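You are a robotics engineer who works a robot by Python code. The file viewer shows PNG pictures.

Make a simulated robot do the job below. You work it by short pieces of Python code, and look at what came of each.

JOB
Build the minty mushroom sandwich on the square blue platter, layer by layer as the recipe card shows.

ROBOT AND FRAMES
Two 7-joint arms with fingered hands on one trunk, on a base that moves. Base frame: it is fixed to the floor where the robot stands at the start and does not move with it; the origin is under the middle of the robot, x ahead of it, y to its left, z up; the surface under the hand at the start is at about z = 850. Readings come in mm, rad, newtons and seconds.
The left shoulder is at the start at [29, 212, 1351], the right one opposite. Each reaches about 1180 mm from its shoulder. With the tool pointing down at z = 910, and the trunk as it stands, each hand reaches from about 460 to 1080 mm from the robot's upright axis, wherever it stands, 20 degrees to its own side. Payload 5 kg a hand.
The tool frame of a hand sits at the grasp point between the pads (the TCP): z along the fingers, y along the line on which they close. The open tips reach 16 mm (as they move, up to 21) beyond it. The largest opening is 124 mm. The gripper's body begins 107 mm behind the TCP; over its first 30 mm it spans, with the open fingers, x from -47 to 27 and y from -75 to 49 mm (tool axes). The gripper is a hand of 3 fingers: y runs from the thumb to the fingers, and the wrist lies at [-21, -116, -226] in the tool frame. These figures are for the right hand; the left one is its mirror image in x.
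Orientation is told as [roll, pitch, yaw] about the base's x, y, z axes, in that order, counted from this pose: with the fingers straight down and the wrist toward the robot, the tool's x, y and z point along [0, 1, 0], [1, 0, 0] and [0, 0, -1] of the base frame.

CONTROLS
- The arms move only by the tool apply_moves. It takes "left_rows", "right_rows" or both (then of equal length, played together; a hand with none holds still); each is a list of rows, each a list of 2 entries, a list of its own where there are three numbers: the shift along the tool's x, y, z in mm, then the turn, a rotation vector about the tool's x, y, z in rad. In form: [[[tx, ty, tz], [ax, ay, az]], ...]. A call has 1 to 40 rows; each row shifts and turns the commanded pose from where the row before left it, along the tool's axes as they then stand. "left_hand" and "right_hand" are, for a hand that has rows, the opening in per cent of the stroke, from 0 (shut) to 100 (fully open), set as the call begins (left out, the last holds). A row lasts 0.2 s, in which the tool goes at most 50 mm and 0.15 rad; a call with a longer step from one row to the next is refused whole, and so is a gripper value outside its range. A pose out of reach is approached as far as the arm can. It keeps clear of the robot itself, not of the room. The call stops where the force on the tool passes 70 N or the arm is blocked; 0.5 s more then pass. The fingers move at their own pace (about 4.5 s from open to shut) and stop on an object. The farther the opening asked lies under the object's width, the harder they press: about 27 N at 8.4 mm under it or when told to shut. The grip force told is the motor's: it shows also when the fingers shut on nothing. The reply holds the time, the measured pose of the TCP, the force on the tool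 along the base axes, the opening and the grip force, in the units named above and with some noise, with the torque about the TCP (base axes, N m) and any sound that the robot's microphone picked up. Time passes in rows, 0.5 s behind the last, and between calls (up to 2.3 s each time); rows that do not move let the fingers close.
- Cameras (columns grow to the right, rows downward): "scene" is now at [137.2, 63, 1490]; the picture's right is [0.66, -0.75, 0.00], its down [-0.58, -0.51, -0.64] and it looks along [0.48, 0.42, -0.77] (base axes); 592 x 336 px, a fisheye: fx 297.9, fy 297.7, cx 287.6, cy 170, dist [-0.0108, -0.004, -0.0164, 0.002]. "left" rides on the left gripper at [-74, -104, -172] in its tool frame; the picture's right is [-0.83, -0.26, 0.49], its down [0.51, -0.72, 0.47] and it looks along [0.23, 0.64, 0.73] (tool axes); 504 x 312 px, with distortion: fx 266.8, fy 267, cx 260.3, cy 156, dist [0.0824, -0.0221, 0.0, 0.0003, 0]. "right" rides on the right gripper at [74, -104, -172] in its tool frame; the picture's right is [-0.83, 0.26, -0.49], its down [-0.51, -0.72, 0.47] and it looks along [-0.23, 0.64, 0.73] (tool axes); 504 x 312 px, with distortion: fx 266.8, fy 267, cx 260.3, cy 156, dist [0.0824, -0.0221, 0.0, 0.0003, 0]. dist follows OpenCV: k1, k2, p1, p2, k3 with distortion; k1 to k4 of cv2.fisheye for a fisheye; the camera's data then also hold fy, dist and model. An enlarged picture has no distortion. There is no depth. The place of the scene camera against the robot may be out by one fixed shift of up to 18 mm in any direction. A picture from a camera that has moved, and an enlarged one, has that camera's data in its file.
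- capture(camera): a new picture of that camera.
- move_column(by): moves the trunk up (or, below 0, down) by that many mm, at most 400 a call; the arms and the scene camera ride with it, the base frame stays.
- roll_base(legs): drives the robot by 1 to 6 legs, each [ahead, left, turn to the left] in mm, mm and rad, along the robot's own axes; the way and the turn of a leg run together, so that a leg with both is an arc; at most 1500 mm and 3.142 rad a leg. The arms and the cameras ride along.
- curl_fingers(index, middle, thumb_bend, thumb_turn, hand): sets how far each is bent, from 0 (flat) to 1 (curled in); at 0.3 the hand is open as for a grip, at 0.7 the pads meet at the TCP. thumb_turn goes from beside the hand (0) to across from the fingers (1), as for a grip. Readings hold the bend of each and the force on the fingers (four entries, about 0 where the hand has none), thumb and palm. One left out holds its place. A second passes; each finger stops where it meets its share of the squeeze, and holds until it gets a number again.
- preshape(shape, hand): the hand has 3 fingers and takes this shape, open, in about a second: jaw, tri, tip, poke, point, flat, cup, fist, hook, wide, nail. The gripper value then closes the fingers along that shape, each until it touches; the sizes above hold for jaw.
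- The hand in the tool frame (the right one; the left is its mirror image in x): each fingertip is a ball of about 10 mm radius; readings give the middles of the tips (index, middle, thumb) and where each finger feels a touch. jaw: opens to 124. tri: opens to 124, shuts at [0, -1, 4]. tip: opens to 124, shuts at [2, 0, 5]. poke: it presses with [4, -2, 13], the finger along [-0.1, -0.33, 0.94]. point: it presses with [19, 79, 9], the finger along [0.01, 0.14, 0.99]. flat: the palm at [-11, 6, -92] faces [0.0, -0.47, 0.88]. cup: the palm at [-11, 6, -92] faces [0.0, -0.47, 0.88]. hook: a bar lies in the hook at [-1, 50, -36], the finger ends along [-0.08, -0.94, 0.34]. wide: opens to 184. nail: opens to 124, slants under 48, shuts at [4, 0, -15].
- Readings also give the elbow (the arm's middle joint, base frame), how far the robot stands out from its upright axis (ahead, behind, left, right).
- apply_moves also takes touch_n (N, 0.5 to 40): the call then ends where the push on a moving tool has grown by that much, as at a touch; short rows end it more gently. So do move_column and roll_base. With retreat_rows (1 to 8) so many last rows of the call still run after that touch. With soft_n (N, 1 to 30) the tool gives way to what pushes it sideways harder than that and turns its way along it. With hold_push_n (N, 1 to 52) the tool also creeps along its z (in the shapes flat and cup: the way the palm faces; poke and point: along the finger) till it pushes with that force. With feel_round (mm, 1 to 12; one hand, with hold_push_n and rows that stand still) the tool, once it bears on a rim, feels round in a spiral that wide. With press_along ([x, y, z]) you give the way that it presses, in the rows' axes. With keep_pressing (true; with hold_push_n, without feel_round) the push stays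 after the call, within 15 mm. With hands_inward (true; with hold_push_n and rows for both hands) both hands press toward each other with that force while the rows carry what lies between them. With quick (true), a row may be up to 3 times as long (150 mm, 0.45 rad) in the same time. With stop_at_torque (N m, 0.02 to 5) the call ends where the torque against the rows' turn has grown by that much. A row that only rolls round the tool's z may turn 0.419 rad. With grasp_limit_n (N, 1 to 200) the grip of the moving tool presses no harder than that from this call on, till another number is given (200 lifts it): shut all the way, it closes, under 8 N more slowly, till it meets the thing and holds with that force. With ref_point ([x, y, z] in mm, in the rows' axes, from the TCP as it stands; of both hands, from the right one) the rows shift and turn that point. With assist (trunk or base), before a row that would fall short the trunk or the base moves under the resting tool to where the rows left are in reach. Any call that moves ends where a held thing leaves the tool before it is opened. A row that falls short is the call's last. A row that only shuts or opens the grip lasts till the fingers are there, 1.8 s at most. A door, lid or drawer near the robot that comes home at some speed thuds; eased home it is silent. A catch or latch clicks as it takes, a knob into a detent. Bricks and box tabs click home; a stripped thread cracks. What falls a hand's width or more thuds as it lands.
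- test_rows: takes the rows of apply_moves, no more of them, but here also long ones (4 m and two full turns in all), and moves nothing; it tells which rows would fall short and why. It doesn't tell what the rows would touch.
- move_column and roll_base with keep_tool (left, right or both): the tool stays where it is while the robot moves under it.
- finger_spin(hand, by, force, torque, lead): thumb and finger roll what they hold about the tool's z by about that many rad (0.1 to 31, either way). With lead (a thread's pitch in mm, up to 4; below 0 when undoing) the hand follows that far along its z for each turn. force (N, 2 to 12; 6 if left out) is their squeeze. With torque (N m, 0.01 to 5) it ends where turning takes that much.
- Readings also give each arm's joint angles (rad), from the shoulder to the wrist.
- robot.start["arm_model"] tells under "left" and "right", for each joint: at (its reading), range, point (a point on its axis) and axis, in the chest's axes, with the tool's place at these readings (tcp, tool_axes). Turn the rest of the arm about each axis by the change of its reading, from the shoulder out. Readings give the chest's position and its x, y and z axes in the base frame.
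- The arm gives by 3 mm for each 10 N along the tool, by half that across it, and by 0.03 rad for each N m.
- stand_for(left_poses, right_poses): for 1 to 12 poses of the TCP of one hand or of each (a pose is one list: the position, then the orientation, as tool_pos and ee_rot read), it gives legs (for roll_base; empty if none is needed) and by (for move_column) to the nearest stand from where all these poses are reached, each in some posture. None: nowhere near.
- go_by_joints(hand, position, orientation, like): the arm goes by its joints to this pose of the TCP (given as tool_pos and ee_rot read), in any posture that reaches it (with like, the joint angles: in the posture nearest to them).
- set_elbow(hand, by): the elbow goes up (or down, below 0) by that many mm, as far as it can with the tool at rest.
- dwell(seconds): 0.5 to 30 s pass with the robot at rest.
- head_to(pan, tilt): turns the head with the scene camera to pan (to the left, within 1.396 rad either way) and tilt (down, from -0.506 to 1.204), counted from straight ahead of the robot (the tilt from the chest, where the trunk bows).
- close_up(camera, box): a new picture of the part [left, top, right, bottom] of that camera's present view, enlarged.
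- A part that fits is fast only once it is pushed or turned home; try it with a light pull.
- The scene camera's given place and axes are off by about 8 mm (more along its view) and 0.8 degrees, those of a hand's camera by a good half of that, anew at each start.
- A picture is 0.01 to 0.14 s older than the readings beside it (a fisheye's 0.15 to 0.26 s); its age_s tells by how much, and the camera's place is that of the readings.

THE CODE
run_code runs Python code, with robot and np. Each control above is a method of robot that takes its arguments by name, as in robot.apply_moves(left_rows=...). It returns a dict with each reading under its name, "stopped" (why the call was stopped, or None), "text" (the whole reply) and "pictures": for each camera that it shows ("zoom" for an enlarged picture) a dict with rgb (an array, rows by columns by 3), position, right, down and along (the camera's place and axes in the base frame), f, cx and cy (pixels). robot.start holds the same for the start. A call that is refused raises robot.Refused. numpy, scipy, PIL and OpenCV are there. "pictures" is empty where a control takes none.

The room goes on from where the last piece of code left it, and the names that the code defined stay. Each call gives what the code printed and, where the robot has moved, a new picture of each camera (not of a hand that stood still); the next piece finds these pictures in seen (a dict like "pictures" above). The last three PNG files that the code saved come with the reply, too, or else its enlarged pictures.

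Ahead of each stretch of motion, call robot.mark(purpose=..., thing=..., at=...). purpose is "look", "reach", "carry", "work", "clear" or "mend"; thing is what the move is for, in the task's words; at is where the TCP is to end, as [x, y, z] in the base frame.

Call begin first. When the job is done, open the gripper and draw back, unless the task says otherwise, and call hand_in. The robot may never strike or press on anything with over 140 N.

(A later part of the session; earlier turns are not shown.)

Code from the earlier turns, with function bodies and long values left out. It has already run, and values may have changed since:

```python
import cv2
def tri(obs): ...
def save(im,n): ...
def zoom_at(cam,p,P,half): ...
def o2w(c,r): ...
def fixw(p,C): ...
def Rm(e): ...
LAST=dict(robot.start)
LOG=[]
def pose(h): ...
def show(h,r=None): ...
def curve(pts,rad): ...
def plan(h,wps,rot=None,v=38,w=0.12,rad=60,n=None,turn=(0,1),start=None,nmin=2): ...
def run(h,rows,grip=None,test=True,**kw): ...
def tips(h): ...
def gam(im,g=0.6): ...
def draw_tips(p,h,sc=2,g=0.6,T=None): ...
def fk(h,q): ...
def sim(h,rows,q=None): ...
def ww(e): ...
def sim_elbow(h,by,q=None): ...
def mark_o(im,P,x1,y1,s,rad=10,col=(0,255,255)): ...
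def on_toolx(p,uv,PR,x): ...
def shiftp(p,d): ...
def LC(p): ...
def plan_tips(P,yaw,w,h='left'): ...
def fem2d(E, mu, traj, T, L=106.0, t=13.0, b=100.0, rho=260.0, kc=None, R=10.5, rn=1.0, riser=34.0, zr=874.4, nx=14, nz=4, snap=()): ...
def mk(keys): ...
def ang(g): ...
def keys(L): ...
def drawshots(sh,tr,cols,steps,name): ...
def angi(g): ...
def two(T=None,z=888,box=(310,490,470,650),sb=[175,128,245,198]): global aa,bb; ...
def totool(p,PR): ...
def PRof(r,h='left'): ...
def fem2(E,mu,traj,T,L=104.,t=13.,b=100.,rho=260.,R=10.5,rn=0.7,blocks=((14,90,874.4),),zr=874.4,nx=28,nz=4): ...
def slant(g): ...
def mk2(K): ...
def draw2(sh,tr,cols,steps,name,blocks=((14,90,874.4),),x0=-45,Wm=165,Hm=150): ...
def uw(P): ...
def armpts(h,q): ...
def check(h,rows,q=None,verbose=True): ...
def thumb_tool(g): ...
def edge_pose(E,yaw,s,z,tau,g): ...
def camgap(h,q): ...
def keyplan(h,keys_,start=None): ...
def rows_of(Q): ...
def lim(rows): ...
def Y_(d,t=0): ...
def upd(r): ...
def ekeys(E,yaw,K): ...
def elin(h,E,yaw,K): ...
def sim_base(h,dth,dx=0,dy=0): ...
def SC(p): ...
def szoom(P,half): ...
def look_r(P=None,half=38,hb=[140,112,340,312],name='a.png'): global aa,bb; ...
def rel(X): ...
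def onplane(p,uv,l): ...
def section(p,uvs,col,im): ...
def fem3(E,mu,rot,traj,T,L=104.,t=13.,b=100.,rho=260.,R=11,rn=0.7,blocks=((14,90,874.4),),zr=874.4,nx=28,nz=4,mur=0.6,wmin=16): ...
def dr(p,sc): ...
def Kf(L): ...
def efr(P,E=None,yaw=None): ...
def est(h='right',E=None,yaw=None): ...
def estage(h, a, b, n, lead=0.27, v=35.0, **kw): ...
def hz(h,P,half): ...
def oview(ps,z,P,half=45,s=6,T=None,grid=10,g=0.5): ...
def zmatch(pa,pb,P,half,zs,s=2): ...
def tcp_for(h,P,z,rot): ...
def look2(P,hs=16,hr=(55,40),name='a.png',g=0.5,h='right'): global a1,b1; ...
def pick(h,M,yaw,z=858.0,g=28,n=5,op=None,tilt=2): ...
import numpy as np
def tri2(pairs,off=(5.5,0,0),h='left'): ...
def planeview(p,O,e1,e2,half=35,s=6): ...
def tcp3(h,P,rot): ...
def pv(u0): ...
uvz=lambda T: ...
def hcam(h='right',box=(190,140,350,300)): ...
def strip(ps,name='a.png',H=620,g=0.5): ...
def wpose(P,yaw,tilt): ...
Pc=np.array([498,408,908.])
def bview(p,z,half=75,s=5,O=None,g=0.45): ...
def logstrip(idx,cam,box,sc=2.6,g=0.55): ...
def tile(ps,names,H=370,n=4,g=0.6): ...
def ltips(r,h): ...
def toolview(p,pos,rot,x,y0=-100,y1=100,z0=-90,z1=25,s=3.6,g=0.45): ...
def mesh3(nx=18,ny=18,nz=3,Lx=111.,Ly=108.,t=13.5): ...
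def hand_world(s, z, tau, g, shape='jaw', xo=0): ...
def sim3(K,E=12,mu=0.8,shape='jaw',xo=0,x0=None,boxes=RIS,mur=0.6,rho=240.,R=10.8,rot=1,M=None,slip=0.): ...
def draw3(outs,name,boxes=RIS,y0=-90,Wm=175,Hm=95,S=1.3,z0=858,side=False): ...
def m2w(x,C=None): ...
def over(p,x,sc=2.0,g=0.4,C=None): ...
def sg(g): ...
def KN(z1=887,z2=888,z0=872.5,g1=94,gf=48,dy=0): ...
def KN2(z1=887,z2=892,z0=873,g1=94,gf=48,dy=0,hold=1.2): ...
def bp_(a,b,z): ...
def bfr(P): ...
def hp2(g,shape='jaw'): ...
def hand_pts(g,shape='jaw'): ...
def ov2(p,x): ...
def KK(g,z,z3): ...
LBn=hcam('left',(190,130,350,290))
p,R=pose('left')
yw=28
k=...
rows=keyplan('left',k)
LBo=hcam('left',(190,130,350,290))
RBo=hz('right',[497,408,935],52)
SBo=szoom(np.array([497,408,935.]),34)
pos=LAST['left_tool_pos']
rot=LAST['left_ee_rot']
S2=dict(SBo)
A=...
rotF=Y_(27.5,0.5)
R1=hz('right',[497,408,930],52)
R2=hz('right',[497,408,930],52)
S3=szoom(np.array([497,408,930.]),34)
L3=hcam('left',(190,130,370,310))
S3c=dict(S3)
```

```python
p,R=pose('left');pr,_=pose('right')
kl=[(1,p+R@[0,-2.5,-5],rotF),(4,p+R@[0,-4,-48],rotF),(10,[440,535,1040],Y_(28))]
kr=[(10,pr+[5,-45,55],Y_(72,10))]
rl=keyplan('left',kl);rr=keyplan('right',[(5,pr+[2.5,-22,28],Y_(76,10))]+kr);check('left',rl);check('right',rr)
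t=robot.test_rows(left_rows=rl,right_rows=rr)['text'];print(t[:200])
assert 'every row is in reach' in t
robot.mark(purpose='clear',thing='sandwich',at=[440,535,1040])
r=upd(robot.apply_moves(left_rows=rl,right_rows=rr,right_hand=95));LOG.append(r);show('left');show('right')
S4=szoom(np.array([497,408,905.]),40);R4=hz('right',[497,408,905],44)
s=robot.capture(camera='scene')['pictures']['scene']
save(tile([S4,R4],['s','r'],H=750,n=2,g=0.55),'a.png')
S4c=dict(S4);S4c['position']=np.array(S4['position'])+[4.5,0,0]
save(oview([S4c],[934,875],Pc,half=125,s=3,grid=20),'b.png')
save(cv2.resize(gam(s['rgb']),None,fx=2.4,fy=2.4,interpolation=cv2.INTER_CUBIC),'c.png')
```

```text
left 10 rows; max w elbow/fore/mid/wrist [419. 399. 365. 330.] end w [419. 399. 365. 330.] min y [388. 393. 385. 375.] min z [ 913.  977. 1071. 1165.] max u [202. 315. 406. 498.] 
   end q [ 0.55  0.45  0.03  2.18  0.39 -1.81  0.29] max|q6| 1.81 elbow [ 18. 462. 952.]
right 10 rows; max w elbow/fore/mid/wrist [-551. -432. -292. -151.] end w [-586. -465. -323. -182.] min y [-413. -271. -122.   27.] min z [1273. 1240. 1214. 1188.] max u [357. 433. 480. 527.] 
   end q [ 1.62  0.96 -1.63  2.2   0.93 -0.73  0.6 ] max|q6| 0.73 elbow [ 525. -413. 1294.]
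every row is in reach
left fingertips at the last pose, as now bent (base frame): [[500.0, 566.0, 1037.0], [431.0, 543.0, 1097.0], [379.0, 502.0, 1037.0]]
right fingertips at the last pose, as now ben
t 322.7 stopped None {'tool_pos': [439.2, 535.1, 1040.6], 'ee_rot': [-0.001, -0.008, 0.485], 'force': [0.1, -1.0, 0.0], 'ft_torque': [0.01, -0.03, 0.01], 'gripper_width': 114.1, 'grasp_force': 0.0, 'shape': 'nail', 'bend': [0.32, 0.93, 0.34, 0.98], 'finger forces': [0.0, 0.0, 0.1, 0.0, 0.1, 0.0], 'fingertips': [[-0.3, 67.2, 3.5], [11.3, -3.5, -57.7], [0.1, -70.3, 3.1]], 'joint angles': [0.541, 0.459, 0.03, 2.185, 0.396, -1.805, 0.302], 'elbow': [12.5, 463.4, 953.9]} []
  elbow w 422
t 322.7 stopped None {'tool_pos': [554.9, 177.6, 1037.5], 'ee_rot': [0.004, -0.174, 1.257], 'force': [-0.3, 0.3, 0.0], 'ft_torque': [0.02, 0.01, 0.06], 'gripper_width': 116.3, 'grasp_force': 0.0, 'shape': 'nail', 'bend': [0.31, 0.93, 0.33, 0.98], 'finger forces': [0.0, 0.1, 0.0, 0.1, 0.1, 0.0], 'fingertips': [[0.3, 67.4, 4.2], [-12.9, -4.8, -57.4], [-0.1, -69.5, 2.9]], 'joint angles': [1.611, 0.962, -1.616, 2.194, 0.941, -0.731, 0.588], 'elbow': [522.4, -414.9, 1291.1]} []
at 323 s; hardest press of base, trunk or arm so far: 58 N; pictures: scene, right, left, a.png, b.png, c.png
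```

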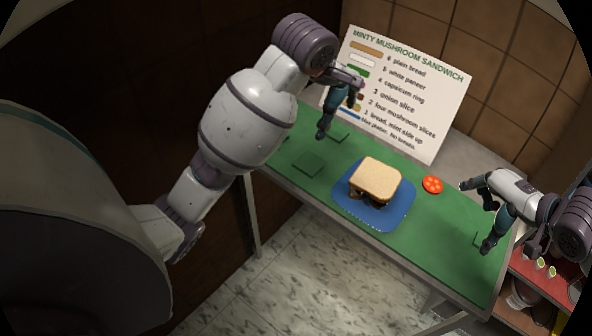

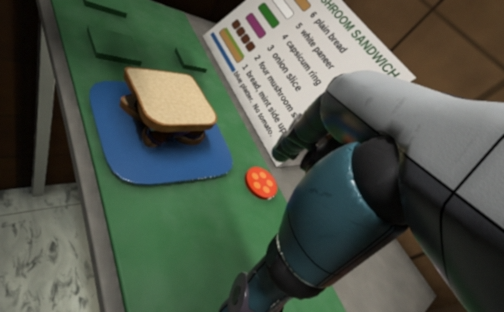

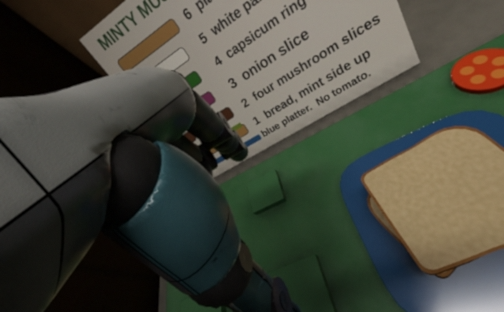

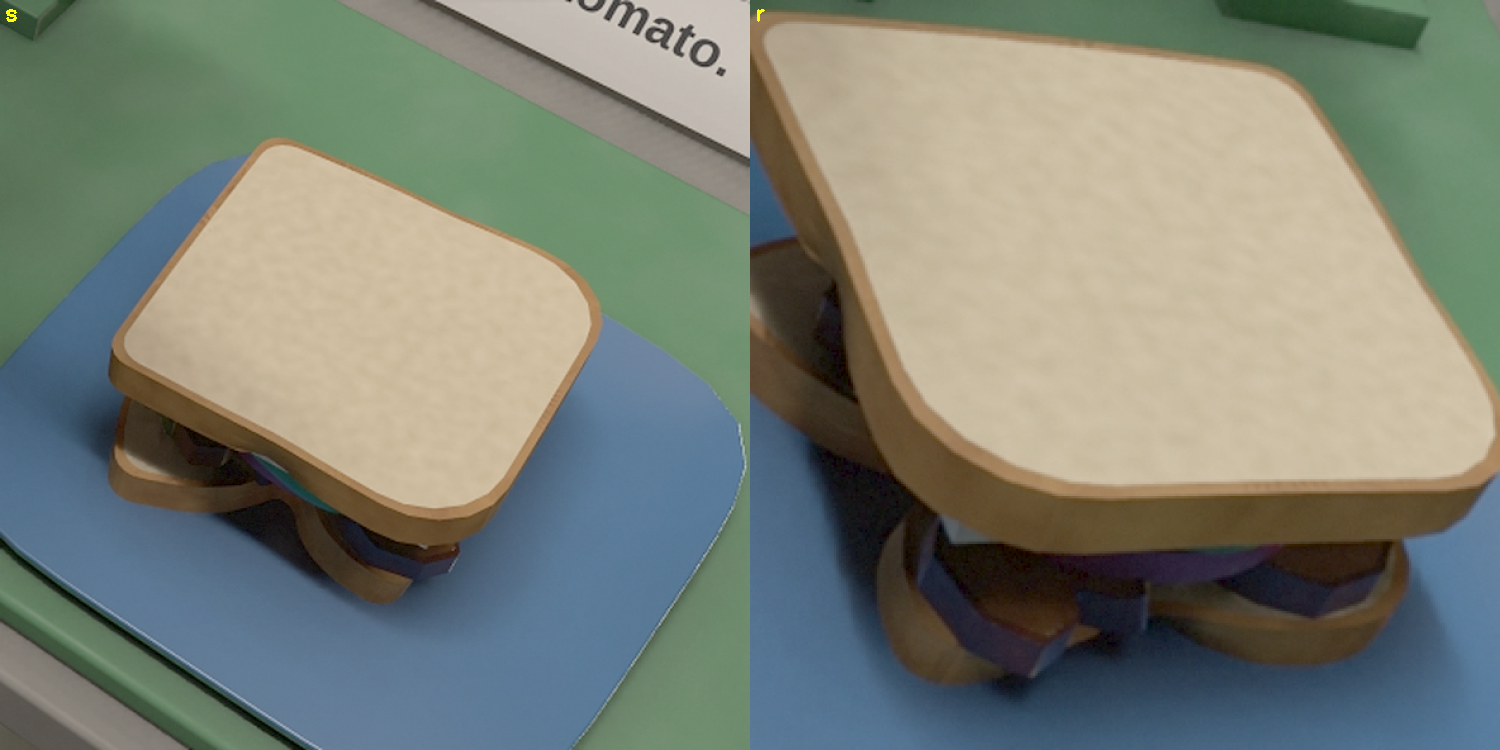

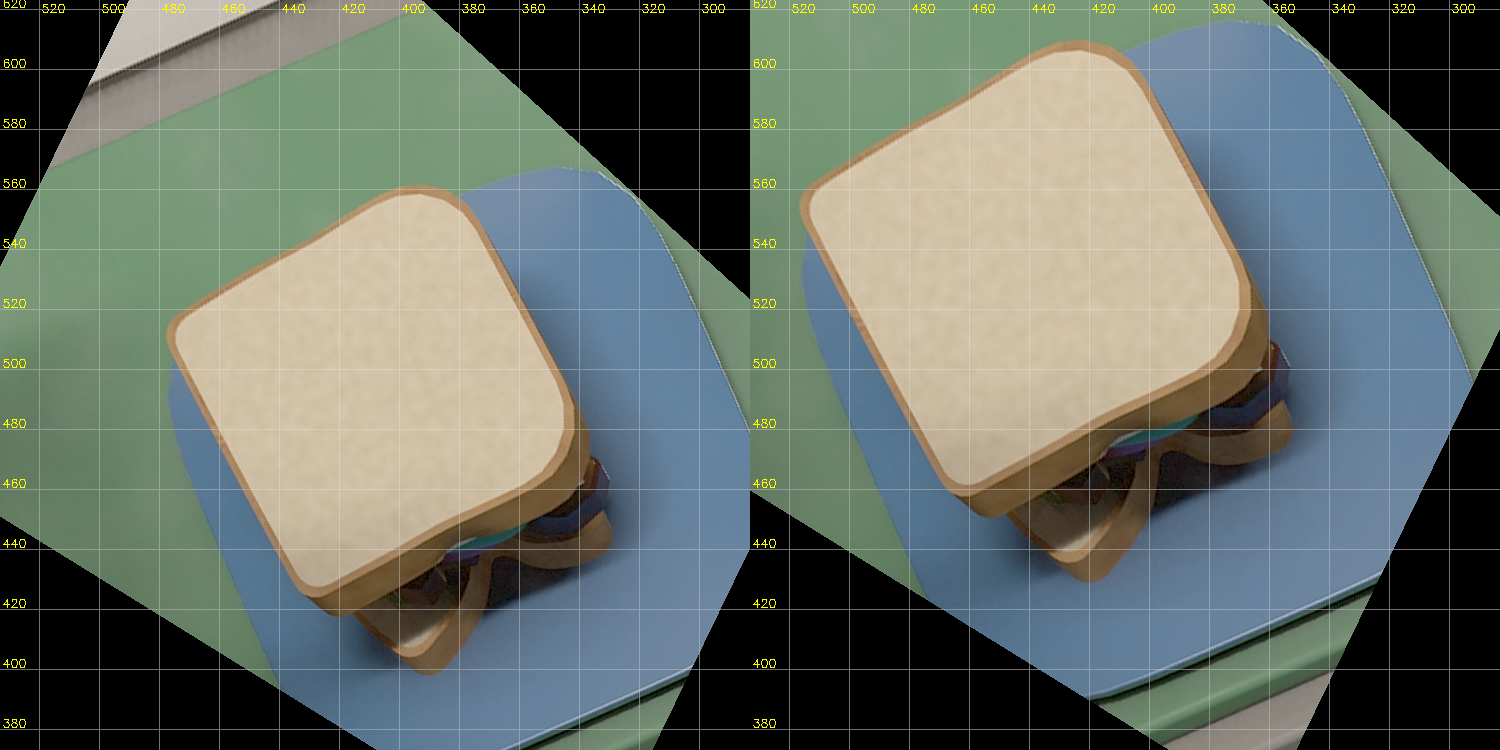

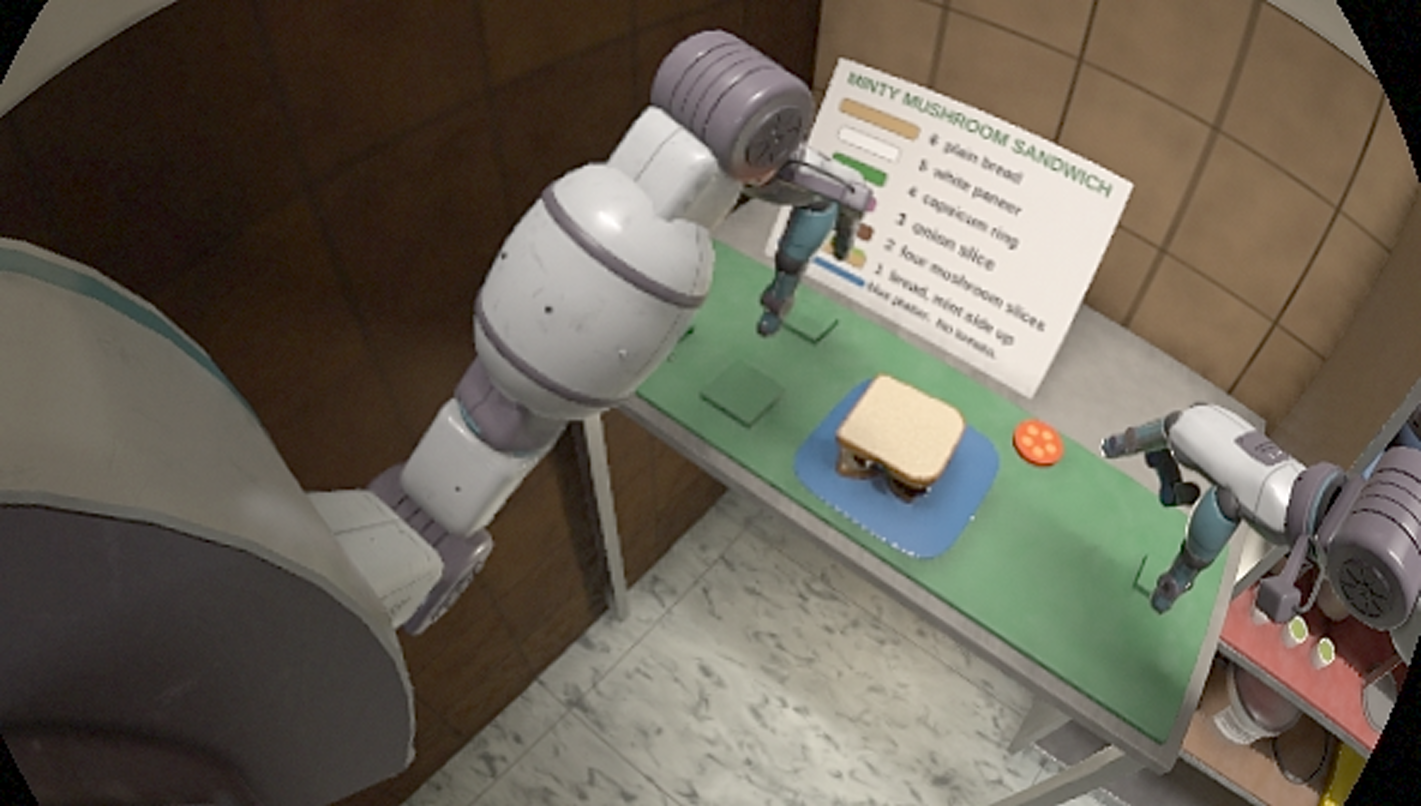

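```python
upd(robot.dwell(seconds=2))
S5=szoom(np.array([497,408,905.]),40)
g0=cv2.cvtColor(S4['rgb'],cv2.COLOR_RGB2GRAY);g1=cv2.cvtColor(S5['rgb'],cv2.COLOR_RGB2GRAY)
print(cv2.phaseCorrelate(g0[90:490,70:490].astype(np.float32),g1[90:490,70:490].astype(np.float32)))
save(np.hstack([gam(S5['rgb'],0.6),gam(np.dstack([g0,g1,g1]),0.6)]),'a.png')
```

```text
((-0.7098879198244958, -0.29785929732392447), 1.0066934091073496)
at 325 s; hardest press of base, trunk or arm so far: 58 N; pictures: scene, a.png
```

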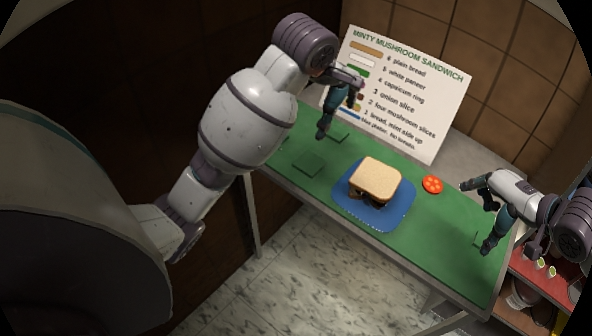

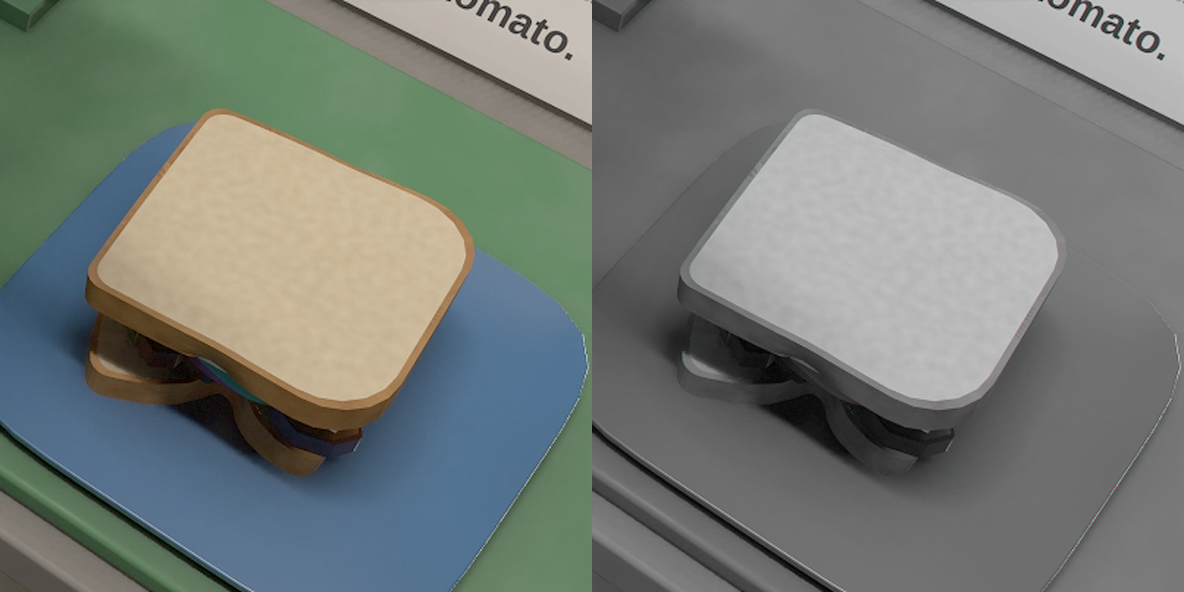

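Request:
hand_in()

```text
Handed in.
```

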